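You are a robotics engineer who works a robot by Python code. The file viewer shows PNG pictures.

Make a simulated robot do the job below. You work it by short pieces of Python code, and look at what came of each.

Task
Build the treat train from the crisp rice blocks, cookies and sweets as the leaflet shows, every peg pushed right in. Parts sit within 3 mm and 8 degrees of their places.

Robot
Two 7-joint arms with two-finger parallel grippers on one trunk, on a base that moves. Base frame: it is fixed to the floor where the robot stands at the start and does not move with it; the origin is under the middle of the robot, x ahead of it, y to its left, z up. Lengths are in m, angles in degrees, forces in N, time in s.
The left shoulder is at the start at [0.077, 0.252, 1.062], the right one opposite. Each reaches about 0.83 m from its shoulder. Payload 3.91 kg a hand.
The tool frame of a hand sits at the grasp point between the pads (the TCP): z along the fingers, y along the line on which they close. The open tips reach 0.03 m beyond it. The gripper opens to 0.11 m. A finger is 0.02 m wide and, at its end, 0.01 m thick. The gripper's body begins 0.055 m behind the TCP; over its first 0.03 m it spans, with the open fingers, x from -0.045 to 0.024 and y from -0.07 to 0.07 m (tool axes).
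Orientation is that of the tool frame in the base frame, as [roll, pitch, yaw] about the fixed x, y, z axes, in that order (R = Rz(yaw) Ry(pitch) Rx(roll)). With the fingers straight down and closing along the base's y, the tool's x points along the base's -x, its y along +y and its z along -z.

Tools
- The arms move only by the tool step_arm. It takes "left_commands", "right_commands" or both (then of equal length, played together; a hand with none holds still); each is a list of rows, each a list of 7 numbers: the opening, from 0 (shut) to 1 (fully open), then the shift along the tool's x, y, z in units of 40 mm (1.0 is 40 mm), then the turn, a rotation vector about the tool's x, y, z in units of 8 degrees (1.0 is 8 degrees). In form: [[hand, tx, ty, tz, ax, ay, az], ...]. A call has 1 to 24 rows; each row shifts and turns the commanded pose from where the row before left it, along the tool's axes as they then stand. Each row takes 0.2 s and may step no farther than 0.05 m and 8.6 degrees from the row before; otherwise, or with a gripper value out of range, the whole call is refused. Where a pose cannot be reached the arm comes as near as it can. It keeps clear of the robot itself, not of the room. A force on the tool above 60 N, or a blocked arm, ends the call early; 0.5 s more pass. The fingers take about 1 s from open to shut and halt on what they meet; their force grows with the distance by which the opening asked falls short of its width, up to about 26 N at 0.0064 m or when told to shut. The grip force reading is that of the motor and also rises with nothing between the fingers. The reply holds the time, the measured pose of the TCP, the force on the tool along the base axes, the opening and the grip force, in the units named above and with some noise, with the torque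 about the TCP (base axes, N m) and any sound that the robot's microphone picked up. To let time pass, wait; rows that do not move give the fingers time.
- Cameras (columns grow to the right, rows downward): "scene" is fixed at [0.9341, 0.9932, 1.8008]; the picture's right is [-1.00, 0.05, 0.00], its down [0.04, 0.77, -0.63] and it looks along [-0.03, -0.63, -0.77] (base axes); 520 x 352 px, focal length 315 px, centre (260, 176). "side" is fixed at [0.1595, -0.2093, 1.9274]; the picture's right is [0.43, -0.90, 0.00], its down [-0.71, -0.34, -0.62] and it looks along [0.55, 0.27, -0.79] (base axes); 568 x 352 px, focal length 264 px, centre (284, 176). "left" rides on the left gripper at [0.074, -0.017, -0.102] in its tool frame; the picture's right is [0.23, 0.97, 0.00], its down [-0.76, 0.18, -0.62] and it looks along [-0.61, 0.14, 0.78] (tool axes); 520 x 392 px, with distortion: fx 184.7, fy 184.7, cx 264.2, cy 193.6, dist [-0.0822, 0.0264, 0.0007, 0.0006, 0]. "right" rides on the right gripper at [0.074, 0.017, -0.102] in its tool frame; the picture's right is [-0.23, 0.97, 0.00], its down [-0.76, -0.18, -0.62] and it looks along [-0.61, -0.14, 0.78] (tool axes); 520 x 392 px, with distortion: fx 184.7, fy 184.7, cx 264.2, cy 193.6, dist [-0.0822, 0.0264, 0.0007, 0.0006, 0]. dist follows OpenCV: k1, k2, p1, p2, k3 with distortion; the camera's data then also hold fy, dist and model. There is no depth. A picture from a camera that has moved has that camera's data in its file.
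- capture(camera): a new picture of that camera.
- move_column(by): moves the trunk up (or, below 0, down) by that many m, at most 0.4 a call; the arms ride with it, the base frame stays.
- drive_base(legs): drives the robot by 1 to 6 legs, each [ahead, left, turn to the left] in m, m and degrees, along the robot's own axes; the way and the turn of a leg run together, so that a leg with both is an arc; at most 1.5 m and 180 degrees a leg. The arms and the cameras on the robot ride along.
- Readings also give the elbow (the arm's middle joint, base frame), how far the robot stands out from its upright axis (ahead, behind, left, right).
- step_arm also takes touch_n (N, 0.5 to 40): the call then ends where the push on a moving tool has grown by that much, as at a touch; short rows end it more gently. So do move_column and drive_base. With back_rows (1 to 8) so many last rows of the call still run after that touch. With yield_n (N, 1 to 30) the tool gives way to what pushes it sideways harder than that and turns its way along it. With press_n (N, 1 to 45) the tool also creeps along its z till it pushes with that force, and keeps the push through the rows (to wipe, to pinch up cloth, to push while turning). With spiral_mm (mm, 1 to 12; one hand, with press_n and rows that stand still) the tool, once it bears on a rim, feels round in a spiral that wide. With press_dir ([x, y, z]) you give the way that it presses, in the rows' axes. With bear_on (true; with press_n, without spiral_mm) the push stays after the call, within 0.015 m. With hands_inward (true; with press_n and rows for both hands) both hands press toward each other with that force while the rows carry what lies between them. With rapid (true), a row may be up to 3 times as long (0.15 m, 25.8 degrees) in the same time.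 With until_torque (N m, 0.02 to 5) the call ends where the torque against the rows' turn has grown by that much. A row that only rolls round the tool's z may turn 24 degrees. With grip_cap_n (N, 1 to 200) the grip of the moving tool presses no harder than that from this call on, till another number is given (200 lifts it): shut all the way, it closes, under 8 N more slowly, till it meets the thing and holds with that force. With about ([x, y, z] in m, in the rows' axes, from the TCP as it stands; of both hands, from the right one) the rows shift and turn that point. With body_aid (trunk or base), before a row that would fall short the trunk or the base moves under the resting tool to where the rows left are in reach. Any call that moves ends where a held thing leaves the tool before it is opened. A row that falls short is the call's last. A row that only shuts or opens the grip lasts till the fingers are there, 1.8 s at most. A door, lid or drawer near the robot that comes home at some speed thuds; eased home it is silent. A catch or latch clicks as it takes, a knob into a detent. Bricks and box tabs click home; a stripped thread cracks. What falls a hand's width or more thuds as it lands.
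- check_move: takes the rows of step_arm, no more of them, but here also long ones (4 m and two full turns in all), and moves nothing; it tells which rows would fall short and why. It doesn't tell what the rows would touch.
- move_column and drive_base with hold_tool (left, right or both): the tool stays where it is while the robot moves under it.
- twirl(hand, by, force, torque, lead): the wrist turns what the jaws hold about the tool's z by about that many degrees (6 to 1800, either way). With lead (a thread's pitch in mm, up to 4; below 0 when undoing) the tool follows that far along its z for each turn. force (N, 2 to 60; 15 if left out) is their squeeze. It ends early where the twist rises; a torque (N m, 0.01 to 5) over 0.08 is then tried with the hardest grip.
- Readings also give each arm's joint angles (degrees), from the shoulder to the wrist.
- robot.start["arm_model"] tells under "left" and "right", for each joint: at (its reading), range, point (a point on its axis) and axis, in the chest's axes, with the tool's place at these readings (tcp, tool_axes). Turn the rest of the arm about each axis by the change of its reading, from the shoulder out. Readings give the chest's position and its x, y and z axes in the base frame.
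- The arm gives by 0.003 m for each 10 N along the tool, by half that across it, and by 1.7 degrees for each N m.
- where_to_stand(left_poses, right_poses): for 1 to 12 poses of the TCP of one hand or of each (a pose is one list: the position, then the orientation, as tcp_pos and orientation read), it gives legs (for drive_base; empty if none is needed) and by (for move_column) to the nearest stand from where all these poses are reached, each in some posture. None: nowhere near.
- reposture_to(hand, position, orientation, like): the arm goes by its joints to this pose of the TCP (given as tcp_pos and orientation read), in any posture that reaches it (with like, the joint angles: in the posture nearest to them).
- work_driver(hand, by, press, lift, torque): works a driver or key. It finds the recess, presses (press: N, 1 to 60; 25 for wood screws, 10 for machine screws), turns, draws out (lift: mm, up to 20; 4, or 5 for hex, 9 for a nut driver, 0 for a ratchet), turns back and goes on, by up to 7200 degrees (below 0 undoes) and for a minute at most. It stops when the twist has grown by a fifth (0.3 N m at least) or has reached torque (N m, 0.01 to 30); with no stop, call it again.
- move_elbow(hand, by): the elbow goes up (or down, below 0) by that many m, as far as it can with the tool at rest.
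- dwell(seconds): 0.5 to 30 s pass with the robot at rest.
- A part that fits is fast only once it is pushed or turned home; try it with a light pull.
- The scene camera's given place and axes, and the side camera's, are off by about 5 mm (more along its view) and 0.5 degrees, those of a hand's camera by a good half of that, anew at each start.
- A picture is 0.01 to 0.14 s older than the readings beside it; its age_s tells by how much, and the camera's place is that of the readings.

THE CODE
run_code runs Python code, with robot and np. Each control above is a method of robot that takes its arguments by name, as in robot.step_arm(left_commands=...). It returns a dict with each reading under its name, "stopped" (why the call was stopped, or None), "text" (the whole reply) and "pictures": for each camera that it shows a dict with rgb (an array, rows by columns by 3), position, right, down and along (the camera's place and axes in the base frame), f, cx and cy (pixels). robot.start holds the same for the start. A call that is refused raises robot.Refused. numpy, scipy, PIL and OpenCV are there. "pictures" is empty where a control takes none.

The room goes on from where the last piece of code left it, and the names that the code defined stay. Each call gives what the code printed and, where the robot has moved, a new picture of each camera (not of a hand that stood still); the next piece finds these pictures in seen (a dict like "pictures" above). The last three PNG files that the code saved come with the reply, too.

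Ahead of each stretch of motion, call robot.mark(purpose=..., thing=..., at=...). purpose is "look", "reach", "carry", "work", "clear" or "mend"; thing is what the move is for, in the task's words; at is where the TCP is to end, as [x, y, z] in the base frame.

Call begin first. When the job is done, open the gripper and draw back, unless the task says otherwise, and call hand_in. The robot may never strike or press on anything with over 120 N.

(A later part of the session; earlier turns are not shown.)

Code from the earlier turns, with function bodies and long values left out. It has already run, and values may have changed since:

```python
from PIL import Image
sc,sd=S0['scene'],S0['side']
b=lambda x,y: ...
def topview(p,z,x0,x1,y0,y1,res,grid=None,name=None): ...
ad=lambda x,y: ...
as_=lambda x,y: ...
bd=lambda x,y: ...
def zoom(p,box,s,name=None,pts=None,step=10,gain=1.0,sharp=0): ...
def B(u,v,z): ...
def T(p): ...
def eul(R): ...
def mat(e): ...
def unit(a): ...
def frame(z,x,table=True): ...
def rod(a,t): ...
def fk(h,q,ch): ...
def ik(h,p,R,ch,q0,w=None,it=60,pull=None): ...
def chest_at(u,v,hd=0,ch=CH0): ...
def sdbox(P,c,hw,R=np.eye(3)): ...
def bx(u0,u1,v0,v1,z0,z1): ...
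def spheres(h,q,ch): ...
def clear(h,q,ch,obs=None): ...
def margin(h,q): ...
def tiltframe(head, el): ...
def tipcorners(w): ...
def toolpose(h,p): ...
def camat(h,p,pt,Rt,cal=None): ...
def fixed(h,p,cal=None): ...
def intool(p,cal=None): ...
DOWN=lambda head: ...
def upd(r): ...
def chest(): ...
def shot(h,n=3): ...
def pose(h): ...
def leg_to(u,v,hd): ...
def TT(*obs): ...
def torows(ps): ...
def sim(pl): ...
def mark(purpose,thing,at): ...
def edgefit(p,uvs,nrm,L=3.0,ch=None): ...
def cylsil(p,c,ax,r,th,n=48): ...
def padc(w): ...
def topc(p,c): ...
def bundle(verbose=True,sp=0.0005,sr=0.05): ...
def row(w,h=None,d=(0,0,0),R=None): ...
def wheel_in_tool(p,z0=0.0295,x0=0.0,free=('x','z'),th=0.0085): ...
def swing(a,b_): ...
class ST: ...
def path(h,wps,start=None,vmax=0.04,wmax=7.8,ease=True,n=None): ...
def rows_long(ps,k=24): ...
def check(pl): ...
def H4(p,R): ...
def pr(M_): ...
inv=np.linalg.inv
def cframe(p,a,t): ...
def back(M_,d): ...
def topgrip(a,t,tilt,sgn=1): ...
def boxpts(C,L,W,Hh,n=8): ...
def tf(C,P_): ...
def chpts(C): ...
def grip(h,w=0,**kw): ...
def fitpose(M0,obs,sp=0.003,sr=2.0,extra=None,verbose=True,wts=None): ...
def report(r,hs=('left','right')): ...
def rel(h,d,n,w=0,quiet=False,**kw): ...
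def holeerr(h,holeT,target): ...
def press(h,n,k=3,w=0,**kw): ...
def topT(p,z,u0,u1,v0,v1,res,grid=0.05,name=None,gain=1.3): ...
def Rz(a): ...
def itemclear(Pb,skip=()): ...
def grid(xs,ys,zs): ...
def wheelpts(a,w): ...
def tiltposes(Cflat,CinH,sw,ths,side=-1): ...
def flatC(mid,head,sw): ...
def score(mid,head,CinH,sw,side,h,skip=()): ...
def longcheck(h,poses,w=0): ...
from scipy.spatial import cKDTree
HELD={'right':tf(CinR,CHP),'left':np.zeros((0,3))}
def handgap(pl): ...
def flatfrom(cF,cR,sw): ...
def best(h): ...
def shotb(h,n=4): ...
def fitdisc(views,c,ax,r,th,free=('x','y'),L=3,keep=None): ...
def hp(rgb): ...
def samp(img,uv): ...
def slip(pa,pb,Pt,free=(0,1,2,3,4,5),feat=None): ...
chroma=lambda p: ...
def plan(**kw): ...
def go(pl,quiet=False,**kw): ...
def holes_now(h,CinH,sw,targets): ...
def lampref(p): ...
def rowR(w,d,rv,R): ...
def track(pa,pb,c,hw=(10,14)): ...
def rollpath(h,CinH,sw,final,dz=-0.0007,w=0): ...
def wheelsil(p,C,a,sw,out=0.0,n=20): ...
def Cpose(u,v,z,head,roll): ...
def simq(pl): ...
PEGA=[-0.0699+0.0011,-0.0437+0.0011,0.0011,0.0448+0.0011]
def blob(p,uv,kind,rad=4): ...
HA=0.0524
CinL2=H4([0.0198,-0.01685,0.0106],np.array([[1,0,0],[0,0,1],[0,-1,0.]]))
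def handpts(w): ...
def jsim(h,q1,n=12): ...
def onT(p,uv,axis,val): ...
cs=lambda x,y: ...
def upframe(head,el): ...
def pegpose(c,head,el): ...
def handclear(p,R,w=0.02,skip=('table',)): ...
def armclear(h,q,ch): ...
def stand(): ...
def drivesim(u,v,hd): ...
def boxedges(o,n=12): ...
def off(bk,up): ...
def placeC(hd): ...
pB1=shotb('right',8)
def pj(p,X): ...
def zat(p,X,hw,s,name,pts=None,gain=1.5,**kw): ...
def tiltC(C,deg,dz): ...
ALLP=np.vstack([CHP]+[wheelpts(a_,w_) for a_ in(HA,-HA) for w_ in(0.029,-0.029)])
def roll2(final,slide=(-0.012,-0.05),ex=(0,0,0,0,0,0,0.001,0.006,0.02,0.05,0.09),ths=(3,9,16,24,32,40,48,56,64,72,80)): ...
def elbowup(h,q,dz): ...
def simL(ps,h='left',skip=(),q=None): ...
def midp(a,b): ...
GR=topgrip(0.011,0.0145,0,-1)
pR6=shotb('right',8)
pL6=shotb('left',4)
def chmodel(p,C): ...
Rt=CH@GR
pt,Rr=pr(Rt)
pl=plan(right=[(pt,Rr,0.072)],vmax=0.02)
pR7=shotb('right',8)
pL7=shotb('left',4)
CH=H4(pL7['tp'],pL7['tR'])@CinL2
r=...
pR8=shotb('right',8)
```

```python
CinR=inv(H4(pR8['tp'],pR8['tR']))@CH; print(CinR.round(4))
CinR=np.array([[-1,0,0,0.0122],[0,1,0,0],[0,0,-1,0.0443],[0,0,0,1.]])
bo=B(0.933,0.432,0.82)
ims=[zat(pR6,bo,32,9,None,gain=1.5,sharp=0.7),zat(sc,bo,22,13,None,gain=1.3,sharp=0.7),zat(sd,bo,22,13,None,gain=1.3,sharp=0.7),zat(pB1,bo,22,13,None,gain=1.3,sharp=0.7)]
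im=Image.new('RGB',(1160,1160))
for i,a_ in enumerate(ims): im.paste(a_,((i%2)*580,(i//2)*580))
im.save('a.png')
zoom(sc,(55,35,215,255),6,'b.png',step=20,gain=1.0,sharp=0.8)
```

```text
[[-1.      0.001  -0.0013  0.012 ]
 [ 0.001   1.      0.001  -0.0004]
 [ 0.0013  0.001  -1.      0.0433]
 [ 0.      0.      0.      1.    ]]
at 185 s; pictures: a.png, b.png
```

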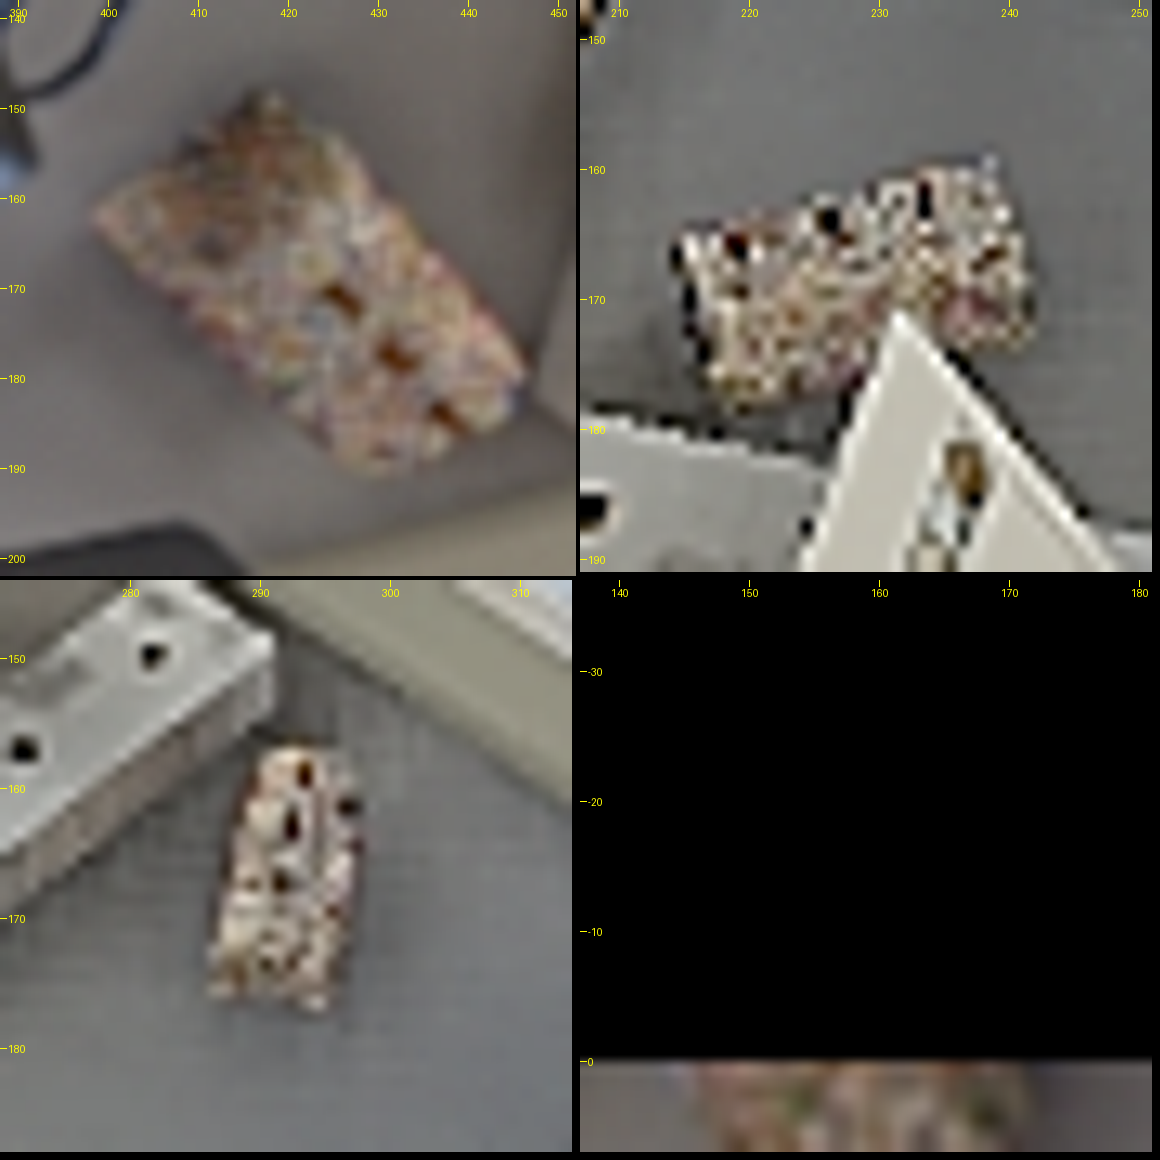

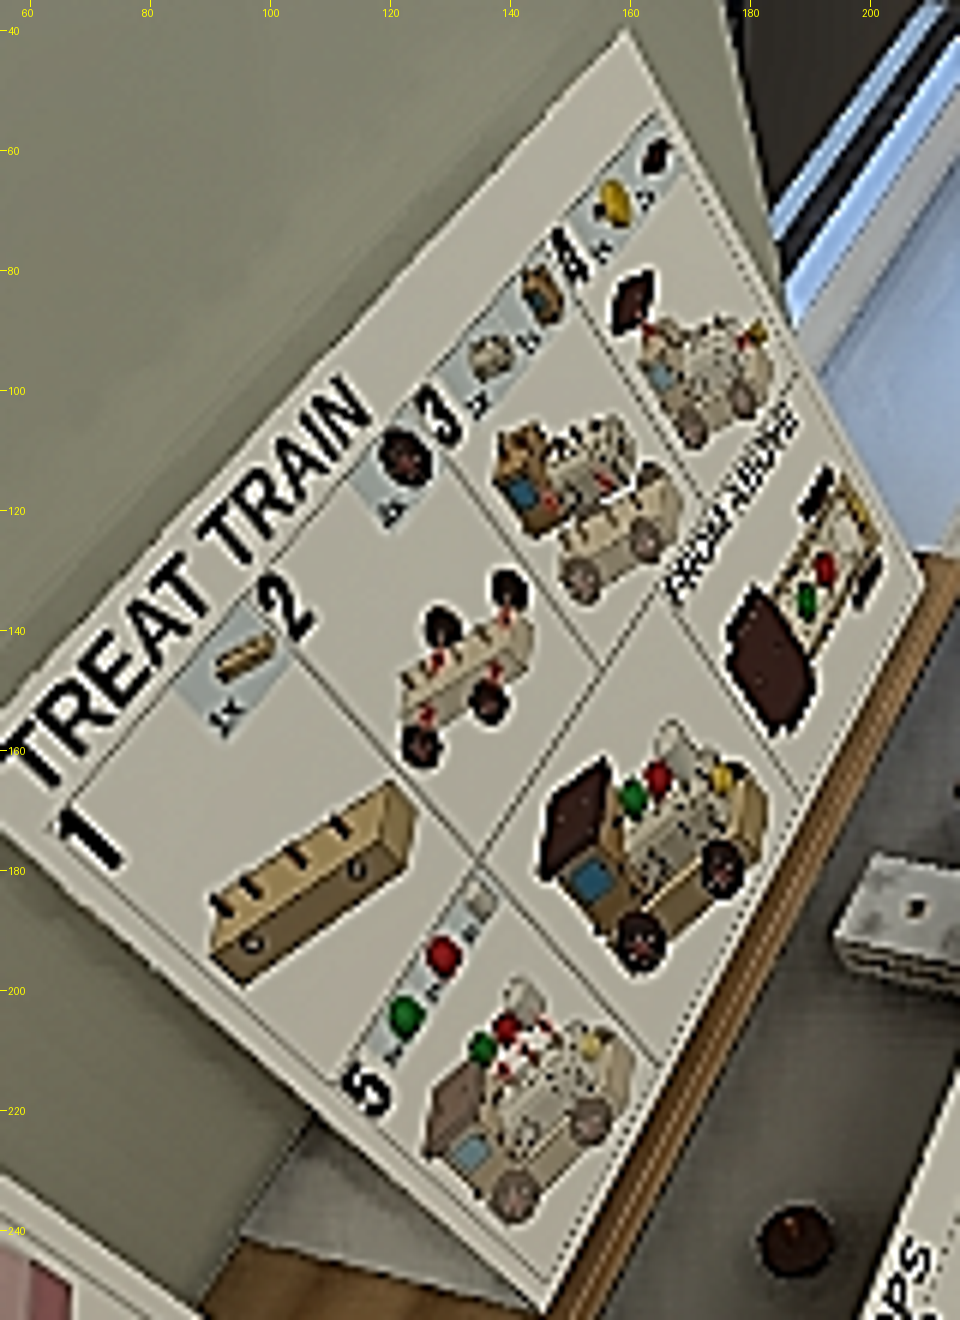

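```python
PB=[]
for a_,b_,c_ in zip([(425.7,171.2),(431.8,177.7),(437.3,183.8)],[(233.5,162.3),(226.2,164),(219,166)],[(291.7,167),(292.5,162.7),(293.5,159)]):
    X,e=TT((pR6,a_),(sc,b_),(sd,c_)); print(X,e); PB.append(X)
PB=np.array(PB); d=PB[2]-PB[0]; print(np.degrees(np.arctan2(d[1],d[0])),np.linalg.norm(d)/2)
print(onT(pR6,(398.5,162),2,0.8),onT(pR6,(418,148.5),2,0.8))
HELD['left']=np.zeros((0,3)); HELD['right']=tf(CinR,ALLP)
for el in(55,62,70):
    Rb=upframe(28,el); pb=B(0.933,0.432,0.812)-Rb@[0,0,0.025]
    print(el,T(pb),handclear(pb,Rb,0.07,skip=('table','boiler')))
    p0,R0=best('left')
    pl=plan(left=[(p0-0.085*R0[:,2]+[0,0,0.005],R0,0.056),(B(0.76,0.36,1.0),upframe(-30,40),0.075),(pb-0.09*Rb[:,2],Rb,0.075),(pb,Rb,0.075)]); simq(pl)
```

```text
[0.914  0.4196 0.8496] [0.0029, 0.0067, 0.0047]
[0.9395 0.4358 0.8498] [0.0029, 0.007, 0.0046]
[0.9649 0.4512 0.8483] [0.003, 0.0068, 0.0052]
31.75876588150401 0.029964628374777223
[0.9051 0.3908 0.8   ] [0.8842 0.4331 0.8   ]
55 [0.9203 0.4253 0.8325] (0.03, 'sill')
   [ 76.  37. -66. 112. -42.  36.  14.] 0.0 [0.51 0.63 0.97] (0.041, 'cab', 'fore')
   [ 73.  45. -60. 111. -35.  45.  10.] 0.0 [0.48 0.67 0.98] (0.056, 'cab', 'fore')
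   [ 75.  53. -60. 116. -43.  38.  10.] 0.0 [0.46 0.7  1.01] (0.074, 'cab', 'body')
   [ 81.  58. -64. 120. -55.  32.  14.] 0.0 [0.46 0.72 1.04] (0.075, 'cab', 'body')
   [ 90.  62. -72. 123. -75.  28.  25.] 0.0 [0.45 0.73 1.07] (0.085, 'cab', 'body')
   [ 97.  62. -77. 126. -99.  30.  41.] 0.0 [0.46 0.73 1.09] (0.101, 'cab', 'body')
   [ 100.   61.  -78.  127. -117.   40.   49.] 0.0 [0.47 0.73 1.1 ] (0.121, 'cab', 'body')
   [ 103.   57.  -80.  126. -128.   52.   50.] 0.0 [0.49 0.72 1.1 ] (0.137, 'cab', 'body')
   [ 106.   52.  -81.  123. -130.   63.   55.] 0.0 [0.51 0.7  1.11] (0.146, 'cab', 'body')
   [ 106.   46.  -81.  115. -130.   72.   65.] 0.0 [0.54 0.67 1.1 ] (0.149, 'cab', 'body')
   [ 105.   40.  -82.  106. -132.   80.   75.] 0.0 [0.56 0.64 1.1 ] (0.126, 'ledge', 'cam')
   [ 103.   32.  -84.   93. -135.   85.   83.] 0.0 [0.58 0.61 1.08] (0.111, 'ledge', 'cam')
   [ 100.   27.  -85.   79. -138.   79.   84.] 0.0 [0.59 0.58 1.06] (0.055, 'boiler', 'body')
   [  98.   24.  -86.   69. -139.   72.   81.] 0.0 [0.59 0.56 1.05] (0.008, 'boiler', 'body')
62 [0.9226 0.4265 0.8341] (0.014, 'sill')
   [ 76.  37. -66. 112. -42.  36.  14.] 0.0 [0.51 0.63 0.97] (0.041, 'cab', 'fore')
   [ 73.  45. -60. 111. -35.  45.  10.] 0.0 [0.48 0.67 0.98] (0.056, 'cab', 'fore')
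   [ 75.  53. -60. 116. -43.  38.  10.] 0.0 [0.46 0.7  1.01] (0.074, 'cab', 'body')
   [ 81.  58. -65. 120. -56.  32.  14.] 0.0 [0.46 0.72 1.04] (0.075, 'cab', 'body')
   [ 90.  62. -73. 123. -76.  28.  26.] 0.0 [0.45 0.73 1.07] (0.085, 'cab', 'body')
   [  97.   62.  -78.  126. -101.   31.   42.] 0.0 [0.46 0.73 1.09] (0.102, 'cab', 'body')
   [ 100.   60.  -78.  127. -118.   41.   50.] 0.0 [0.47 0.73 1.1 ] (0.122, 'cab', 'body')
   [ 104.   57.  -80.  126. -128.   52.   50.] 0.0 [0.49 0.71 1.1 ] (0.137, 'cab', 'body')
   [ 106.   52.  -81.  121. -128.   63.   55.] 0.0 [0.51 0.7  1.11] (0.148, 'cab', 'body')
   [ 107.   46.  -81.  112. -125.   72.   63.] 0.0 [0.54 0.67 1.11] (0.137, 'ledge', 'cam')
   [ 107.   39.  -82.  101. -125.   78.   71.] 0.0 [0.56 0.64 1.1 ] (0.105, 'ledge', 'cam')
   [ 106.   32.  -83.   87. -126.   83.   78.] 0.0 [0.58 0.6  1.1 ] (0.088, 'ledge', 'cam')
   [ 103.   26.  -85.   73. -128.   79.   78.] 0.0 [0.59 0.57 1.08] (0.057, 'sill', 'cam')
   [ 100.   23.  -86.   63. -130.   72.   75.] 0.0 [0.59 0.56 1.06] (0.01, 'boiler', 'body')
70 [0.9255 0.428  0.8355] (0.009, 'sill')
   [ 76.  37. -66. 112. -42.  36.  14.] 0.0 [0.51 0.63 0.97] (0.041, 'cab', 'fore')
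   [ 73.  45. -60. 111. -35.  45.  10.] 0.0 [0.48 0.67 0.98] (0.057, 'cab', 'fore')
   [ 75.  53. -61. 116. -44.  38.  10.] 0.0 [0.46 0.7  1.01] (0.074, 'cab', 'body')
   [ 82.  59. -65. 120. -57.  31.  14.] 0.0 [0.46 0.72 1.04] (0.076, 'cab', 'body')
   [ 91.  62. -73. 124. -78.  27.  27.] 0.0 [0.45 0.73 1.07] (0.086, 'cab', 'body')
   [  98.   62.  -78.  126. -103.   31.   44.] 0.0 [0.46 0.73 1.09] (0.103, 'cab', 'body')
   [ 101.   60.  -79.  127. -120.   42.   50.] 0.0 [0.47 0.73 1.1 ] (0.124, 'cab', 'body')
   [ 104.   56.  -80.  126. -129.   54.   50.] 0.0 [0.49 0.71 1.11] (0.138, 'cab', 'body')
   [ 107.   52.  -81.  119. -124.   63.   54.] 0.0 [0.51 0.69 1.11] (0.152, 'cab', 'body')
   [ 108.   45.  -81.  108. -119.   71.   59.] 0.0 [0.54 0.67 1.11] (0.118, 'ledge', 'cam')
   [ 109.   38.  -82.   94. -117.   77.   65.] 0.0 [0.57 0.64 1.11] (0.081, 'ledge', 'cam')
   [ 109.   30.  -84.   78. -116.   82.   71.] 0.0 [0.59 0.59 1.11] (0.065, 'ledge', 'cam')
   [ 106.   24.  -85.   64. -118.   79.   70.] 0.0 [0.6  0.56 1.09] (0.042, 'sill', 'cam')
   [ 102.   21.  -86.   55. -119.   72.   66.] 0.0 [0.6  0.54 1.07] (0.015, 'boiler', 'body')
at 185 s; pictures: none, as the robot has not moved
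```

```python
BC=B(0.936,0.434,0.8); hb=29.0
Rb=upframe(hb,58); pb=BC+[0,0,0.013]-Rb@[0,0,0.025]; print(T(pb),handclear(pb,Rb,0.07,skip=('table','boiler')))
p0,R0=best('left'); pr0,Rr0=best('right')
CT=cframe(B(0.64,0.18,0.8),[1,0,0],[0,0,1]); print(T(CT[:3,0]),T(CT[:3,1]))
pT,RT_=pr(CT@inv(CinR)); print(T(pT))
L1=path('left',[(p0-0.088*R0[:,2]+[0,0,0.002],R0,0.056),(B(0.74,0.37,1.0),upframe(-35,35),0.075),(pb-0.075*Rb[:,2]+[0,0,0.015],Rb,0.075)],start=(p0,R0),vmax=0.035)
N=len(L1)-1; k=7
R1=[(pr0,Rr0,0)]*k+path('right',[(pT+[0,0,0.045],RT_,0),(pT+[0,0,0.012],RT_,0)],start=(pr0,Rr0),n=N-k,vmax=0.03)
print(N,len(R1)-1)
pl={'left':L1,'right':R1}
for i in range(N+1):
    Pl=tf(H4(*L1[i][:2]),handpts(L1[i][2])); Pr=tf(H4(*R1[i][:2]),np.vstack([handpts(0.055),HELD['right']]))
    print(i,T(L1[i][0]).round(3),T(R1[i][0]).round(3),round(cKDTree(Pl).query(Pr)[0].min(),3),itemclear(Pl),itemclear(Pr))
simq({'left':L1})
```

```text
[0.9244 0.4276 0.8342] (0.02, 'sill')
[ 1. -0.  0.] [-0.  1.  0.]
[0.6522 0.18   0.8443]
26 26
0 [0.628 0.163 0.999] [0.657 0.147 1.025] 0.012 (0.0795, 'cab') (0.1381, 'ball')
1 [0.63  0.175 0.999] [0.657 0.147 1.025] 0.012 (0.0769, 'cab') (0.1381, 'ball')
2 [0.634 0.206 1.   ] [0.657 0.147 1.025] 0.013 (0.0759, 'cab') (0.1381, 'ball')
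3 [0.64  0.239 1.001] [0.657 0.147 1.025] 0.017 (0.0669, 'cab') (0.1381, 'ball')
4 [0.646 0.258 1.001] [0.657 0.147 1.025] 0.028 (0.0616, 'cab') (0.1381, 'ball')
5 [0.653 0.274 1.001] [0.657 0.147 1.025] 0.038 (0.0619, 'cab') (0.1381, 'ball')
6 [0.659 0.287 1.001] [0.657 0.147 1.025] 0.047 (0.064, 'cab') (0.1381, 'ball')
7 [0.666 0.299 1.001] [0.657 0.147 1.025] 0.056 (0.0655, 'cab') (0.1381, 'ball')
8 [0.672 0.31  1.001] [0.656 0.148 1.022] 0.062 (0.0668, 'cab') (0.1355, 'ball')
9 [0.679 0.32  1.001] [0.656 0.151 1.014] 0.064 (0.0684, 'cab') (0.1293, 'ball')
10 [0.686 0.329 1.001] [0.655 0.155 1.005] 0.064 (0.0731, 'cab') (0.1215, 'ball')
11 [0.694 0.337 1.001] [0.655 0.159 0.995] 0.064 (0.0819, 'cab') (0.1139, 'ball')
12 [0.702 0.344 1.   ] [0.654 0.163 0.985] 0.065 (0.0935, 'cab') (0.1065, 'ball')
13 [0.71  0.351 1.   ] [0.654 0.166 0.976] 0.066 (0.1058, 'cab') (0.0994, 'ball')
14 [0.719 0.357 1.   ] [0.654 0.169 0.966] 0.068 (0.1153, 'cab') (0.0927, 'ball')
15 [0.728 0.363 1.   ] [0.653 0.171 0.956] 0.072 (0.1218, 'cab') (0.0862, 'ball')
16 [0.739 0.369 1.   ] [0.653 0.174 0.946] 0.078 (0.1245, 'cab') (0.0786, 'rack')
17 [0.75  0.375 0.999] [0.653 0.176 0.937] 0.084 (0.13, 'cab') (0.0694, 'rack')
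18 [0.763 0.38  0.994] [0.653 0.177 0.927] 0.086 (0.1297, 'boiler') (0.0603, 'rack')
19 [0.778 0.386 0.987] [0.652 0.178 0.917] 0.089 (0.1176, 'boiler') (0.0512, 'rack')
20 [0.794 0.39  0.978] [0.652 0.179 0.907] 0.087 (0.1043, 'boiler') (0.0419, 'rack')
21 [0.811 0.395 0.967] [0.652 0.18  0.897] 0.085 (0.09, 'boiler') (0.0331, 'rack')
22 [0.829 0.399 0.955] [0.652 0.18  0.887] 0.086 (0.0737, 'boiler') (0.0252, 'rack')
23 [0.848 0.403 0.942] [0.652 0.18  0.877] 0.097 (0.0571, 'boiler') (0.0199, 'rack')
24 [0.868 0.406 0.928] [0.652 0.18  0.867] 0.09 (0.0414, 'boiler') (0.0186, 'rack')
25 [0.883 0.408 0.917] [0.652 0.18  0.86 ] 0.097 (0.0301, 'boiler') (0.0186, 'rack')
26 [0.89  0.408 0.913] [0.652 0.18  0.856] 0.103 (0.0265, 'boiler') (0.0186, 'rack')
   [ 76.  37. -67. 112. -42.  35.  14.] 0.0 [0.51 0.63 0.97] (0.04, 'cab', 'fore')
   [ 73.  45. -60. 111. -36.  44.  10.] 0.0 [0.48 0.67 0.98] (0.052, 'cab', 'fore')
   [ 73.  51. -59. 115. -40.  40.   7.] 0.0 [0.46 0.7  1.  ] (0.07, 'cab', 'body')
   [ 76.  58. -60. 120. -50.  34.   7.] 0.0 [0.45 0.72 1.03] (0.067, 'cab', 'body')
   [ 82.  63. -66. 124. -65.  27.  13.] 0.0 [0.44 0.74 1.05] (0.074, 'cab', 'body')
   [ 90.  66. -73. 127. -90.  25.  28.] 0.0 [0.44 0.74 1.08] (0.089, 'cab', 'body')
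   [  93.   65.  -74.  129. -113.   32.   42.] 0.0 [0.44 0.74 1.09] (0.108, 'cab', 'body')
   [  95.   63.  -74.  130. -128.   43.   45.] 0.0 [0.45 0.74 1.09] (0.125, 'cab', 'body')
   [  98.   59.  -74.  128. -131.   55.   48.] 0.0 [0.48 0.72 1.09] (0.133, 'cab', 'body')
   [ 100.   53.  -74.  121. -130.   67.   57.] 0.0 [0.5  0.7  1.09] (0.139, 'cab', 'body')
   [ 101.   46.  -75.  112. -130.   76.   66.] 0.0 [0.53 0.67 1.08] (0.127, 'ledge', 'cam')
   [ 101.   38.  -77.   99. -132.   82.   74.] 0.0 [0.56 0.63 1.08] (0.099, 'ledge', 'cam')
   [ 101.   29.  -78.   84. -135.   86.   80.] 0.0 [0.58 0.59 1.07] (0.088, 'sill', 'body')
   [ 101.   28.  -78.   81. -135.   87.   81.] 0.0 [0.59 0.58 1.07] (0.079, 'sill', 'body')
at 185 s; pictures: none, as the robot has not moved
```

```python
L1=path('left',[(p0-0.088*R0[:,2]+[0,0,0.002],R0,0.056),(B(0.74,0.37,1.0),upframe(-35,35),0.075),(pb-0.075*Rb[:,2]+[0,0,0.015],Rb,0.075)],start=(p0,R0),vmax=0.035,n=24)
N=len(L1)-1; k=7
R1=[(pr0,Rr0,0)]*k+path('right',[(pT+[0,0,0.045],RT_,0),(pT+[0,0,0.010],RT_,0)],start=(pr0,Rr0),n=N-k,vmax=0.03)
pl={'left':L1,'right':R1}; print(N)
ok=True
for a_,b_ in((0,N//2),):
    pass
rr=robot.check_move(left_commands=rows_long(L1),right_commands=rows_long(R1)); print(rr['text'])
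if 'every row' in rr['text']:
    mark('carry','chassis with wheels',pT)
    r=go(pl)
    pR9=shotb('right',8); pL9=shotb('left',8)
    zoom(pR9,(130,0,400,230),4.5,'a.png',pts=chmodel(intool(pR9),CinR),gain=1.5)
    zoom(pL9,(190,90,340,220),8,'b.png',gain=1.4,sharp=0.5)
```

```text
24
every row is in reach
t 190.7 stopped: None
left T [0.8896 0.4074 0.9133] z [ 0.464  0.257 -0.848] x [0.743 0.409 0.53 ] rd [-0.2  1.6  0.2] fk [-0.9  0.4 -0.4] w 0.0746 gf 0.1 F [ 0.  -0.4  0. ] M [ 0.03  0.02 -0.02] 
    q [ 100.1   27.2  -76.2   81.4 -136.6   88.2   79.6] elb [0.585 0.581 1.062] (0.08, 'sill', 'body')
right T [0.6504 0.1808 0.8535] z [-0.006  0.004 -1.   ] x [-1.     0.001  0.006] rd [ 1.7 -0.6  2. ] fk [ 0.4 -0.5 -0.3] w 0.0552 gf 25.5 F [ 0.5 -0.3  0.5] M [-0.02 -0.02  0.  ] 
    q [ 106.5   18.1  -96.   105.  -101.2   83.7  -91.3] elb [ 0.618 -0.122  1.082] (0.106, 'table', 'body')
    left err mm [-0.5 -0.3  0.8] deg [ 0.1   0.01 -0.13]
    right err mm [-1.1  0.5  0.2] deg [ 0.24  0.32 -0.05]
at 191 s; pictures: scene, right, left, side, a.png, b.png
```

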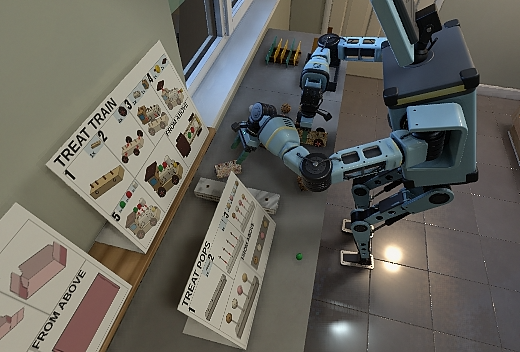

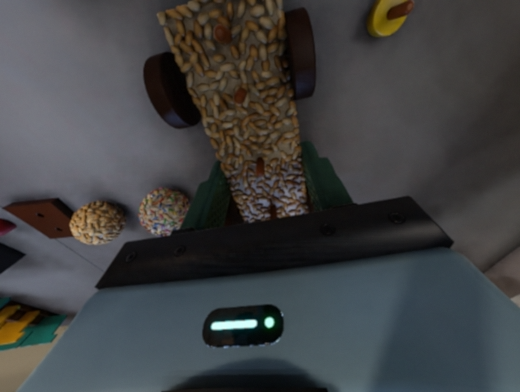

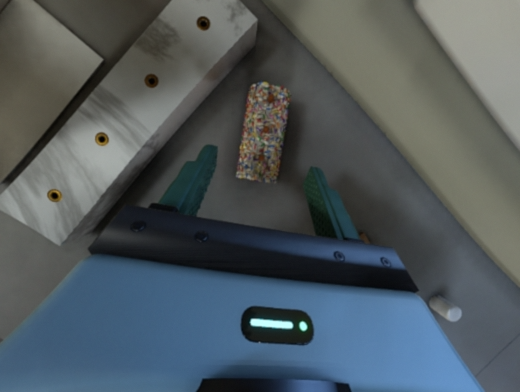

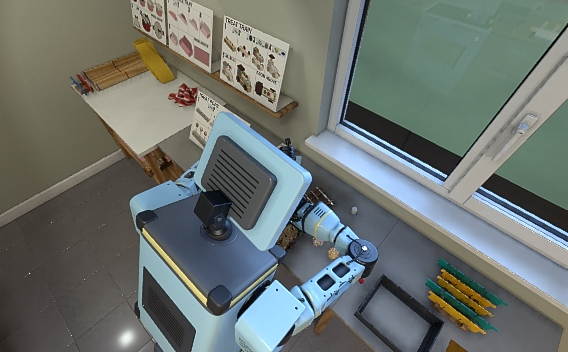

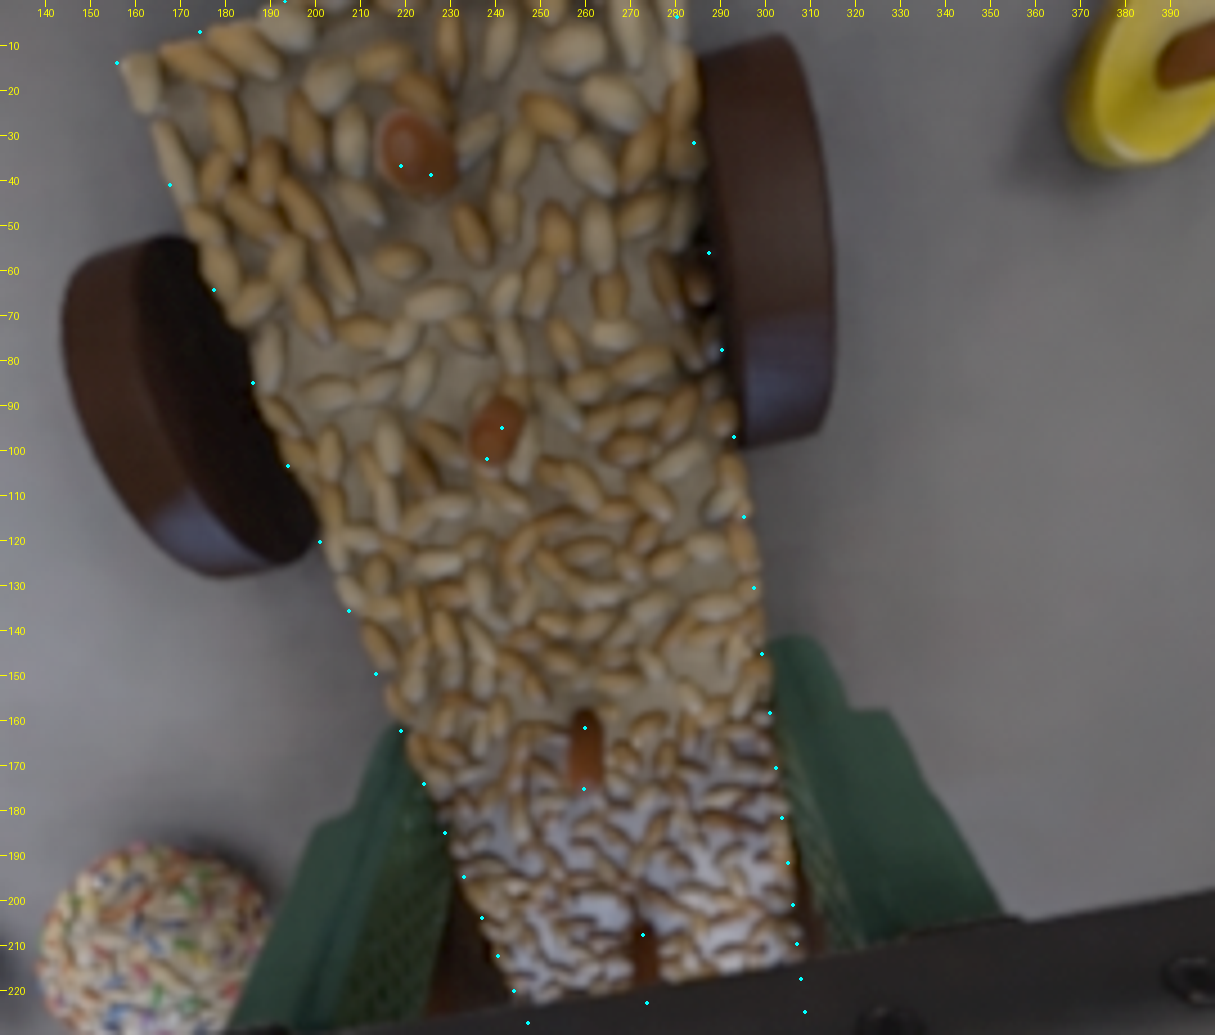

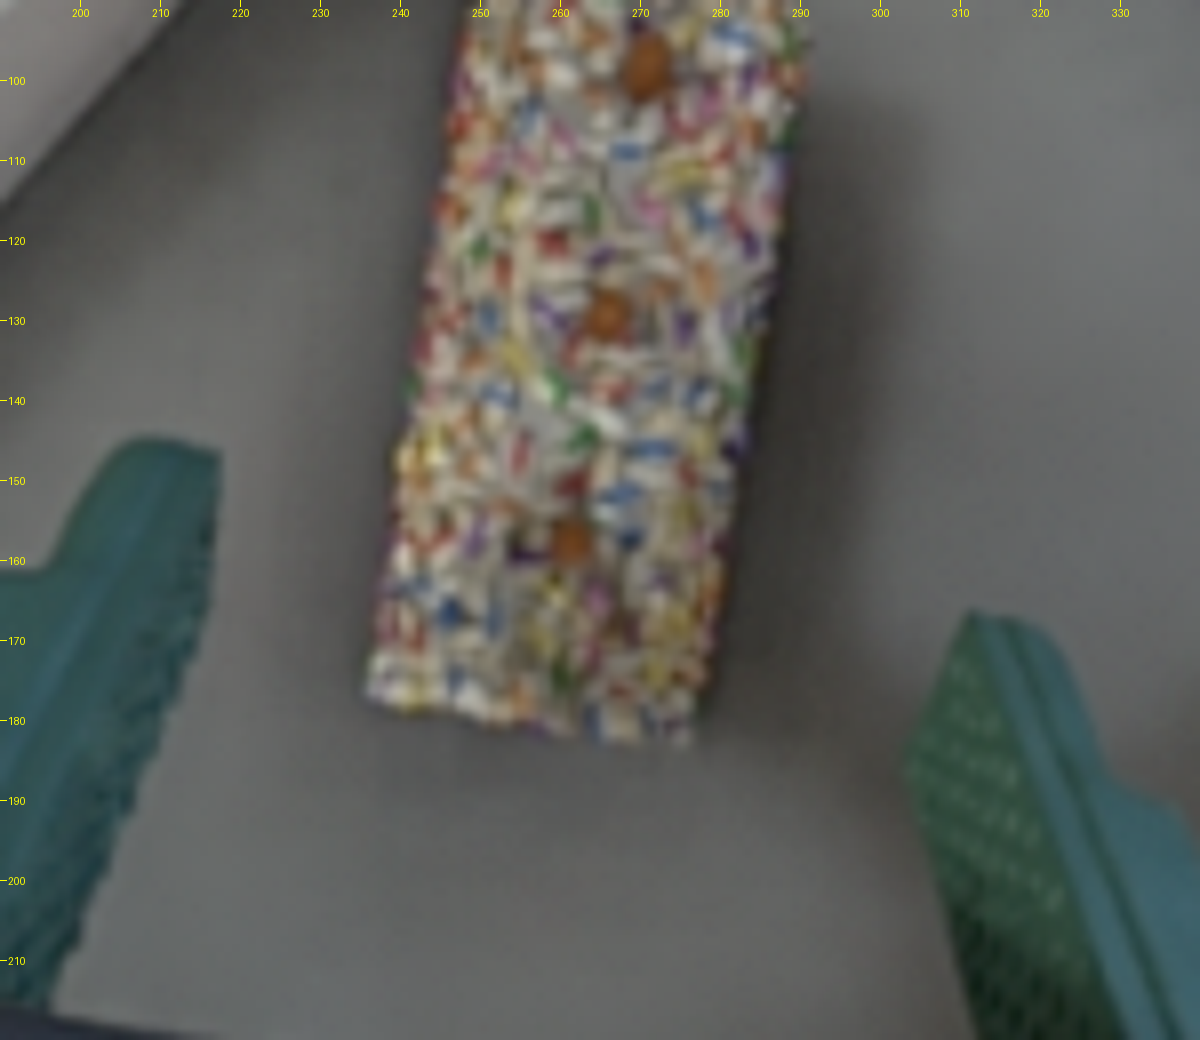

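```python
p,R=pose('right')
rows=[row(0,d=[0,0,-0.003],R=R)]*2+[row(0,d=[0,0,-0.001],R=R)]*7
r=upd(robot.step_arm(right_commands=rows,touch_n=3)); report(r,['right'])
pR10=shotb('right',8); CT=H4(pR10['tp'],pR10['tR'])@CinR; print(T(CT[:3,3]),T(CT[:3,0]),T(CT[:3,2]))
zoom(pR10,(130,0,400,230),4.5,'a.png',pts=chmodel(intool(pR10),CinR),gain=1.5)
```

```text
t 192.9 stopped: None
right T [0.6505 0.1808 0.8441] z [-0.005 -0.    -1.   ] x [-1.     0.002  0.005] rd [-0.3  0.2 -1.1] fk [ 0.1  0.9 -0.4] w 0.0552 gf 25.7 F [ 1.1 -0.6  2.4] M [-0.09  0.25  0.01] 
    q [ 105.6   17.7  -96.6  104.2 -102.1   83.1  -91.6] elb [ 0.616 -0.122  1.079] (0.097, 'table', 'body')
[0.638  0.1811 0.7998] [ 1.    -0.002 -0.005] [0.005  0.0001 1.    ]
at 193 s; pictures: scene, right, side, a.png
```

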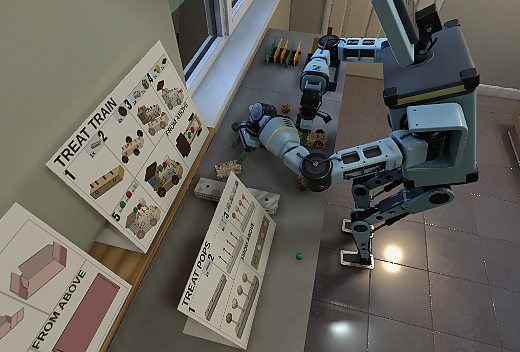

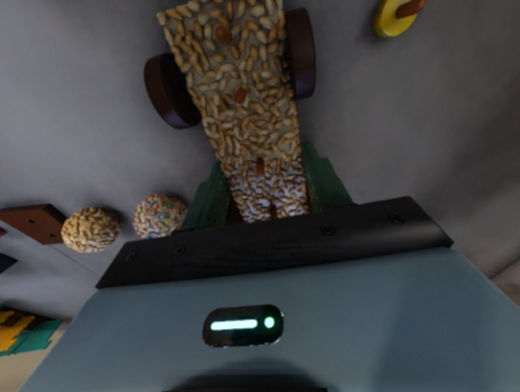

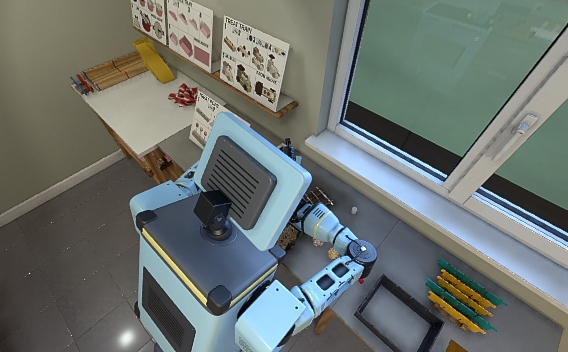

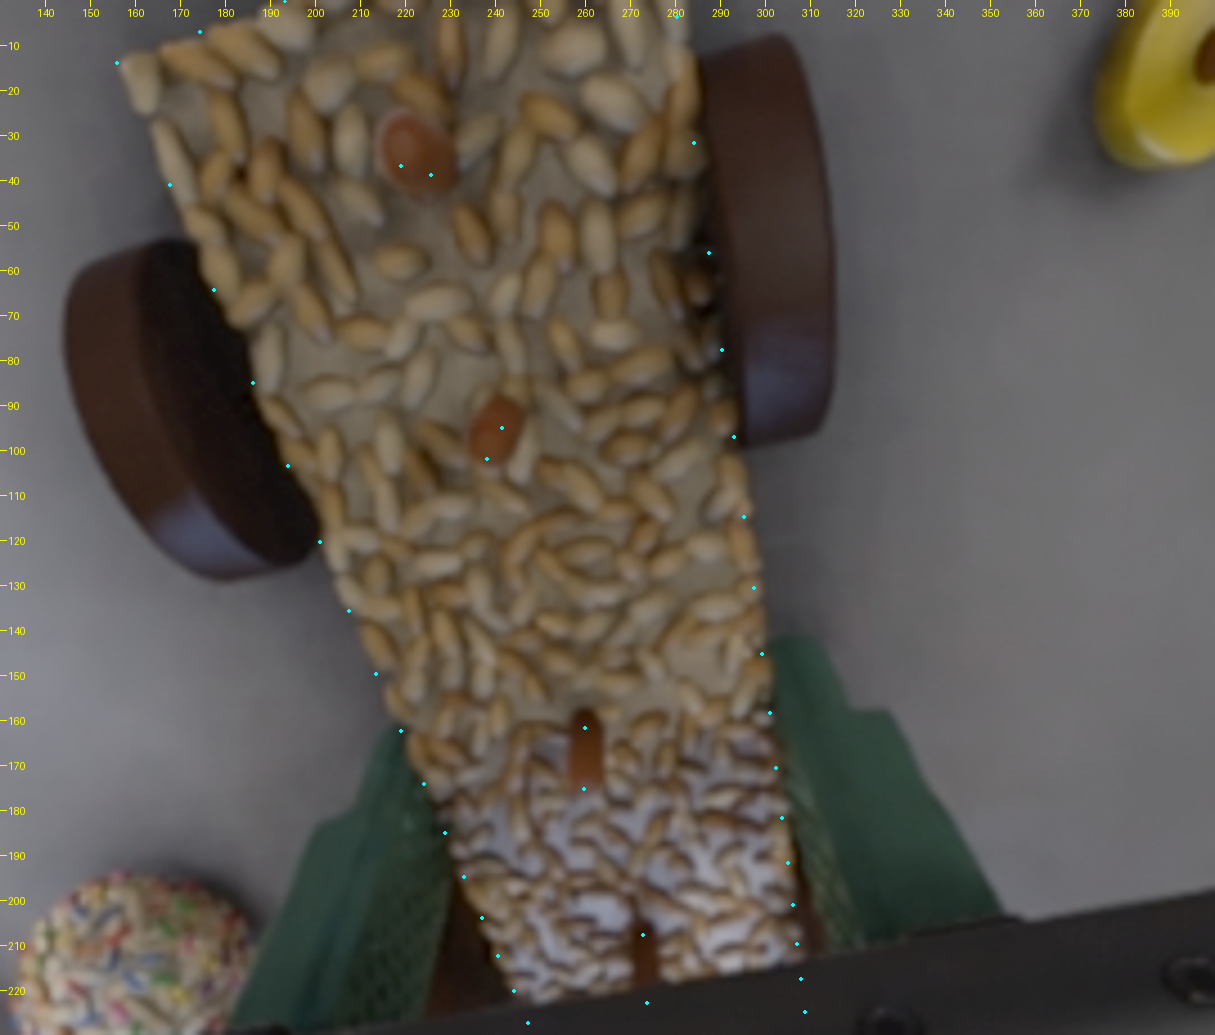

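```python
CT=cframe(B(0.638,0.1811,0.8),[1,-0.002,0],[0,0,1])
p,R=pose('right')
r=upd(robot.step_arm(right_commands=[row(0,d=[0,0,-0.0006],R=R),row(0.066),row(0.104)])); report(r,['right'])
pa,Ra=pr(CT@topgrip(HA,0.012,0,-1))
mark('work','cookie wheels',pa)
pl=plan(right=[(pa,Ra,0.104)],vmax=0.025); r=go(pl)
pR11=shotb('right',6)
zoom(pR11,(130,0,400,230),4.5,'a.png',pts=chmodel(pR11,CT),gain=1.5)
```

```text
t 194.2 stopped: None
right T [0.6519 0.1822 0.8429] z [-0.008 -0.001 -1.   ] x [-1.     0.002  0.008] rd [-0.2 -1.5  0.5] fk [-1.4 -0.8 -0.5] w 0.1041 gf 0.1 F [-0.7 -0.2 -0.1] M [ 0.02 -0.03  0.02] 
    q [ 105.5   17.7  -96.7  104.1 -102.1   83.   -91.7] elb [ 0.616 -0.123  1.076] (0.095, 'table', 'body')
t 195.4 stopped: None
right T [0.6918 0.1819 0.8409] z [-0.001  0.    -1.   ] x [-1.     0.     0.001] rd [-0.8 -1.6 -0.4] fk [-1.  -1.1 -0.7] w 0.1041 gf 0.1 F [ 0.  -1.6 -0.1] M [0.01 0.06 0.  ] 
    q [ 105.7   16.5  -96.    95.9 -101.2   82.2  -98.7] elb [ 0.616 -0.117  1.077] (0.093, 'table', 'body')
    right err mm [ 0.8 -0.  -1.1] deg [0.01 0.03 0.1 ]
at 195 s; pictures: scene, right, side, a.png
```

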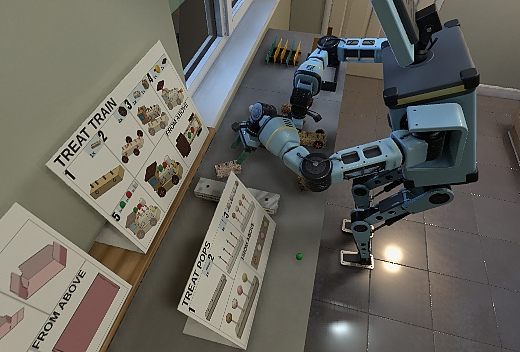

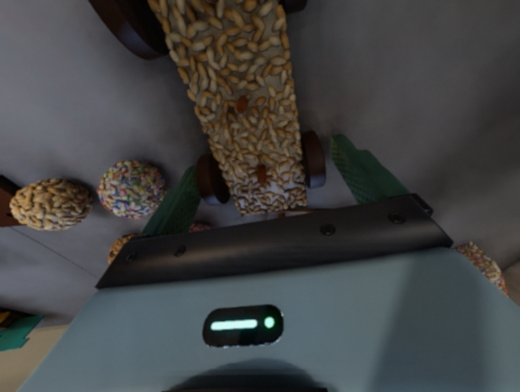

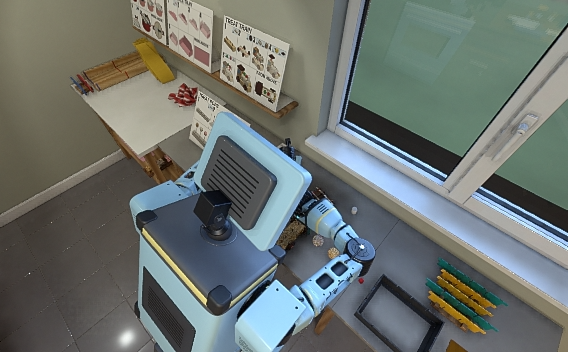

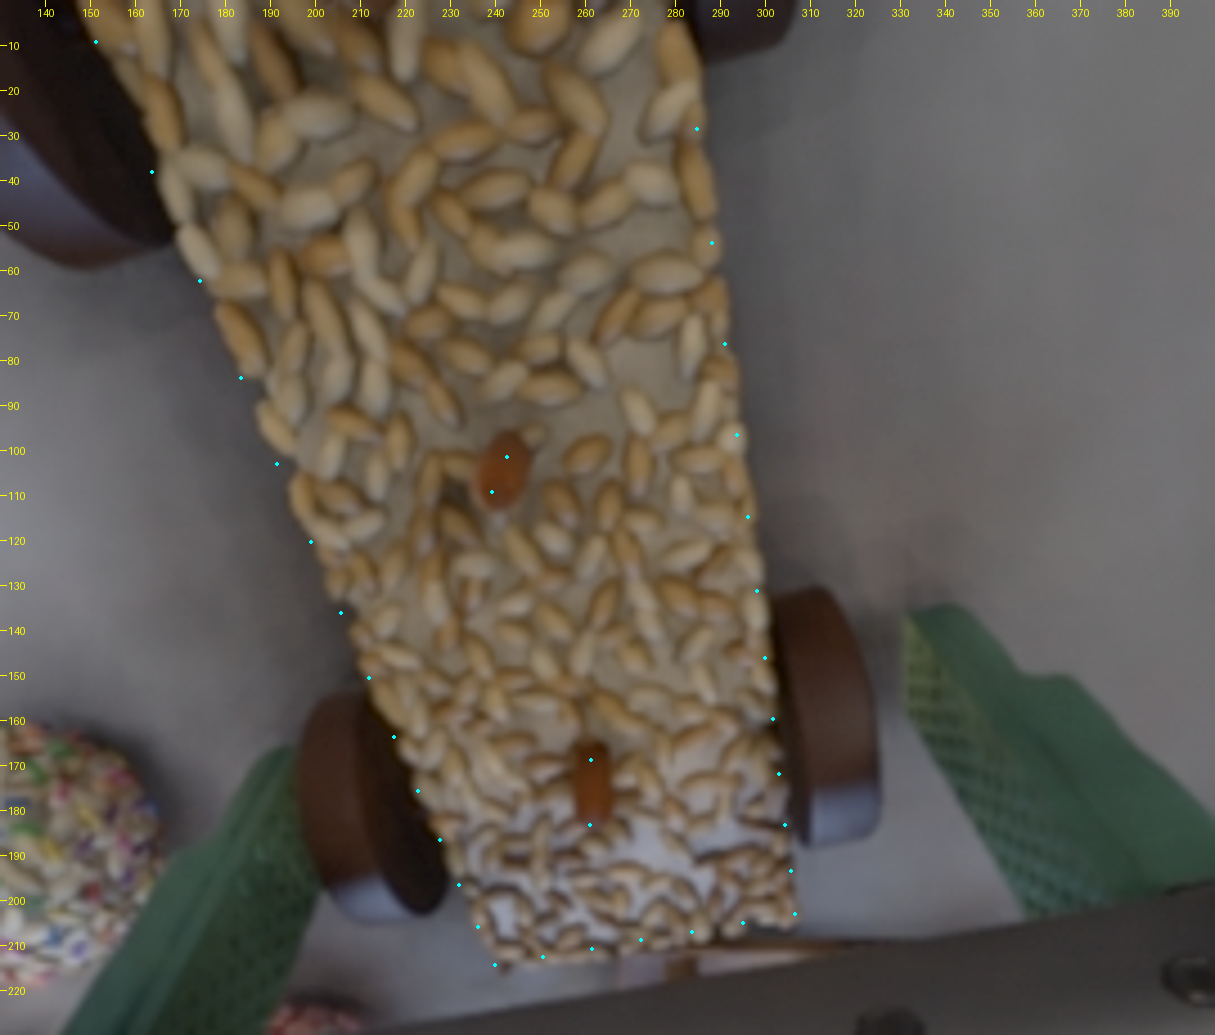

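```python
r=upd(robot.step_arm(right_commands=[row(0.088),row(0)])); report(r,['right']); wF=r['right_gripper_width']
pR12=shotb('right',6)
r=upd(robot.step_arm(right_commands=[row(0.084),row(0.104)]))
pR13=shotb('right',6)
zoom(pR13,(130,0,400,230),4.5,'a.png',pts=chmodel(pR13,CT),gain=1.5)
if wF<0.081:
    pa,Ra=pr(CT@topgrip(-HA,0.013,0,-1))
    mark('work','cookie wheels',pa)
    pl=plan(right=[(pa,Ra,0.104)],vmax=0.035); r=go(pl)
```

```text
t 200.9 stopped: None
right T [0.6919 0.1818 0.8412] z [-0.  0. -1.] x [-1.     0.002  0.   ] rd [-0.8 -1.5 -0.5] fk [-1.5 -0.9 -1. ] w 0.0769 gf 25.9 F [ 1.   1.1 -0.3] M [ 0.02  0.02 -0.03] 
    q [ 105.7   16.5  -96.    95.9 -101.1   82.2  -98.6] elb [ 0.616 -0.117  1.077] (0.093, 'table', 'body')
t 204.2 stopped: None
right T [0.5823 0.1803 0.8426] z [ 0.002  0.001 -1.   ] x [-1.     0.004 -0.002] rd [-0.2 -0.4 -0.9] fk [-0.  -0.2 -1.3] w 0.1043 gf 0.1 F [ 0.4  0.6 -0.1] M [0.02 0.04 0.  ] 
    q [ 103.9   18.3  -98.1  117.  -106.1   84.9  -78.9] elb [ 0.611 -0.125  1.067] (0.094, 'table', 'body')
    right err mm [-3.4 -1.1 -0.7] deg [ 0.04 -0.09 -0.09]
at 204 s; pictures: scene, right, side, a.png
```

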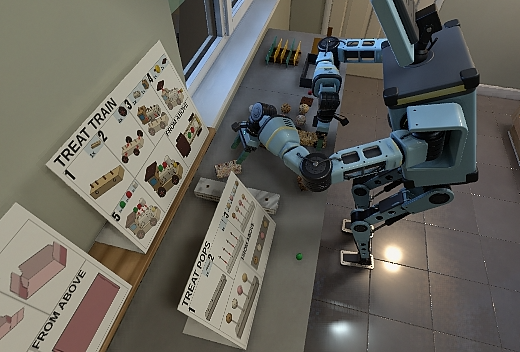

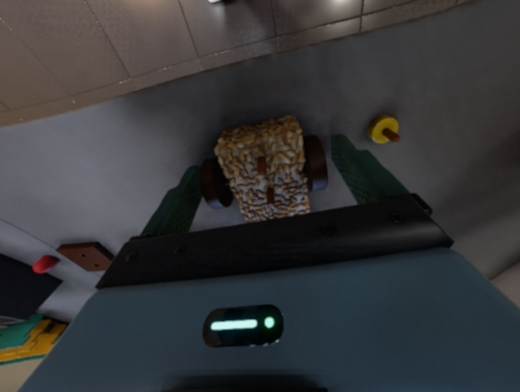

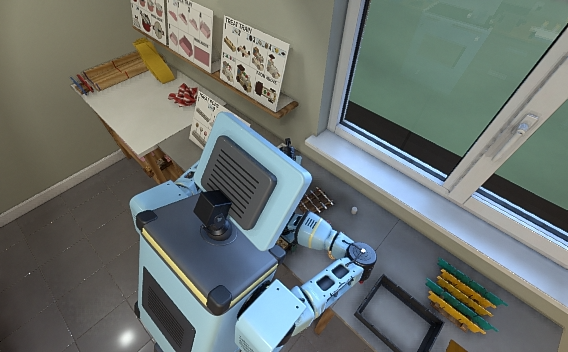

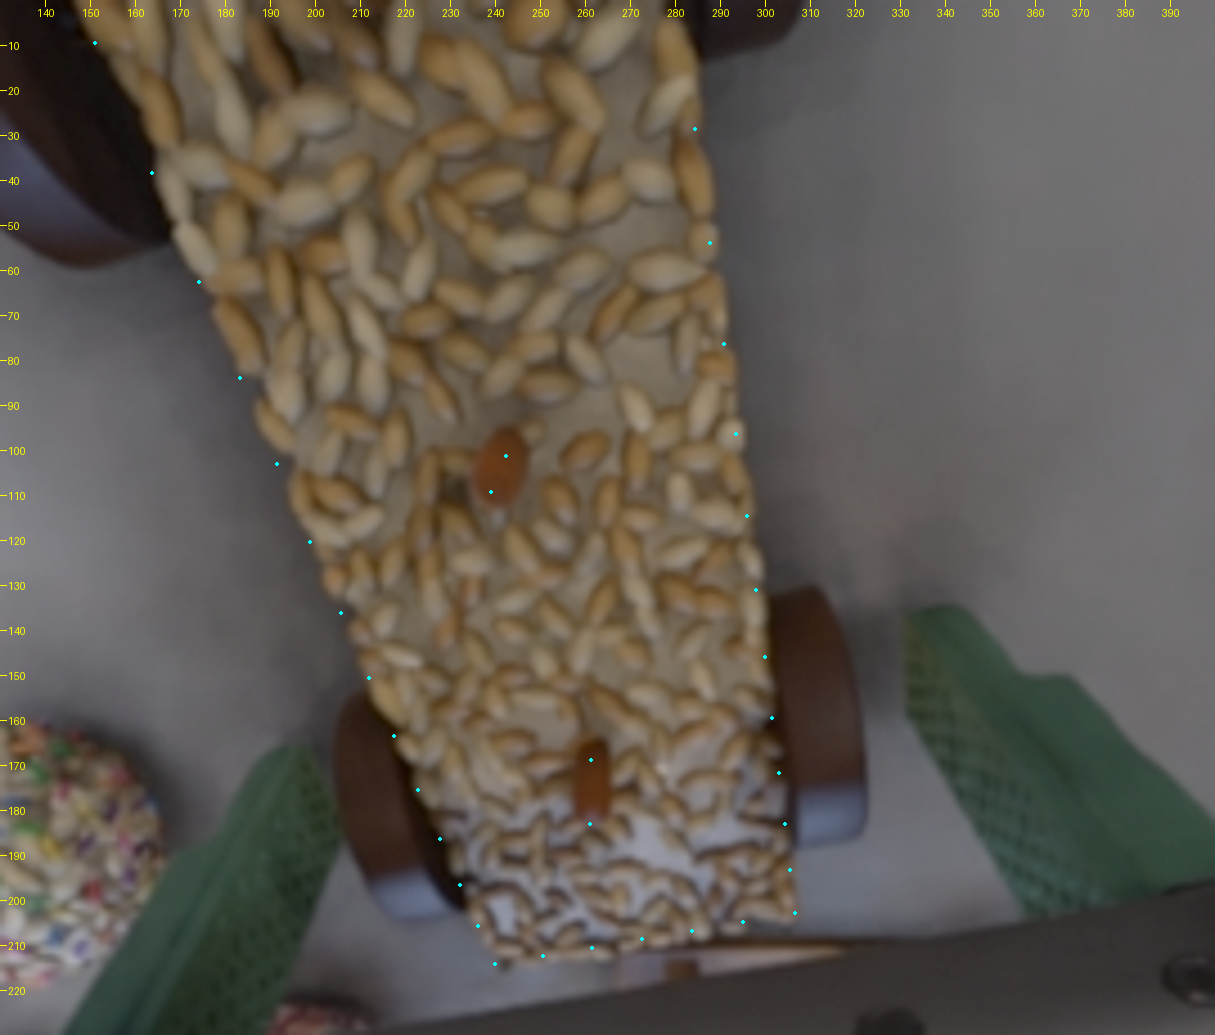

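```python
p,R=pose('right')
r=upd(robot.step_arm(right_commands=[row(0.098,d=B(0.002,0.0008,0),R=R),row(0.090),row(0)])); report(r,['right']); wR_=r['right_gripper_width']
pR14=shotb('right',6)
r=upd(robot.step_arm(right_commands=[row(0.084),row(0.098)]))
pR15=shotb('right',8)
zoom(pR15,(170,80,370,230),6,'a.png',pts=chmodel(pR15,CT),gain=1.6)
zoom(pL9,(220,65,310,195),9,'b.png',gain=1.3,sharp=0.5)
```

```text
t 209.9 stopped: None
right T [0.585  0.1828 0.842 ] z [-0.001  0.    -1.   ] x [-1.     0.005  0.001] rd [-1.1 -1.1  0.3] fk [-0.5 -1.6 -0.2] w 0.0771 gf 25.6 F [-0.5  0.8  0.6] M [0.06 0.02 0.  ] 
    q [ 104.    18.1  -98.   116.5 -105.9   84.9  -79.3] elb [ 0.613 -0.123  1.066] (0.095, 'table', 'body')
at 212 s; pictures: scene, right, side, a.png, b.png
```

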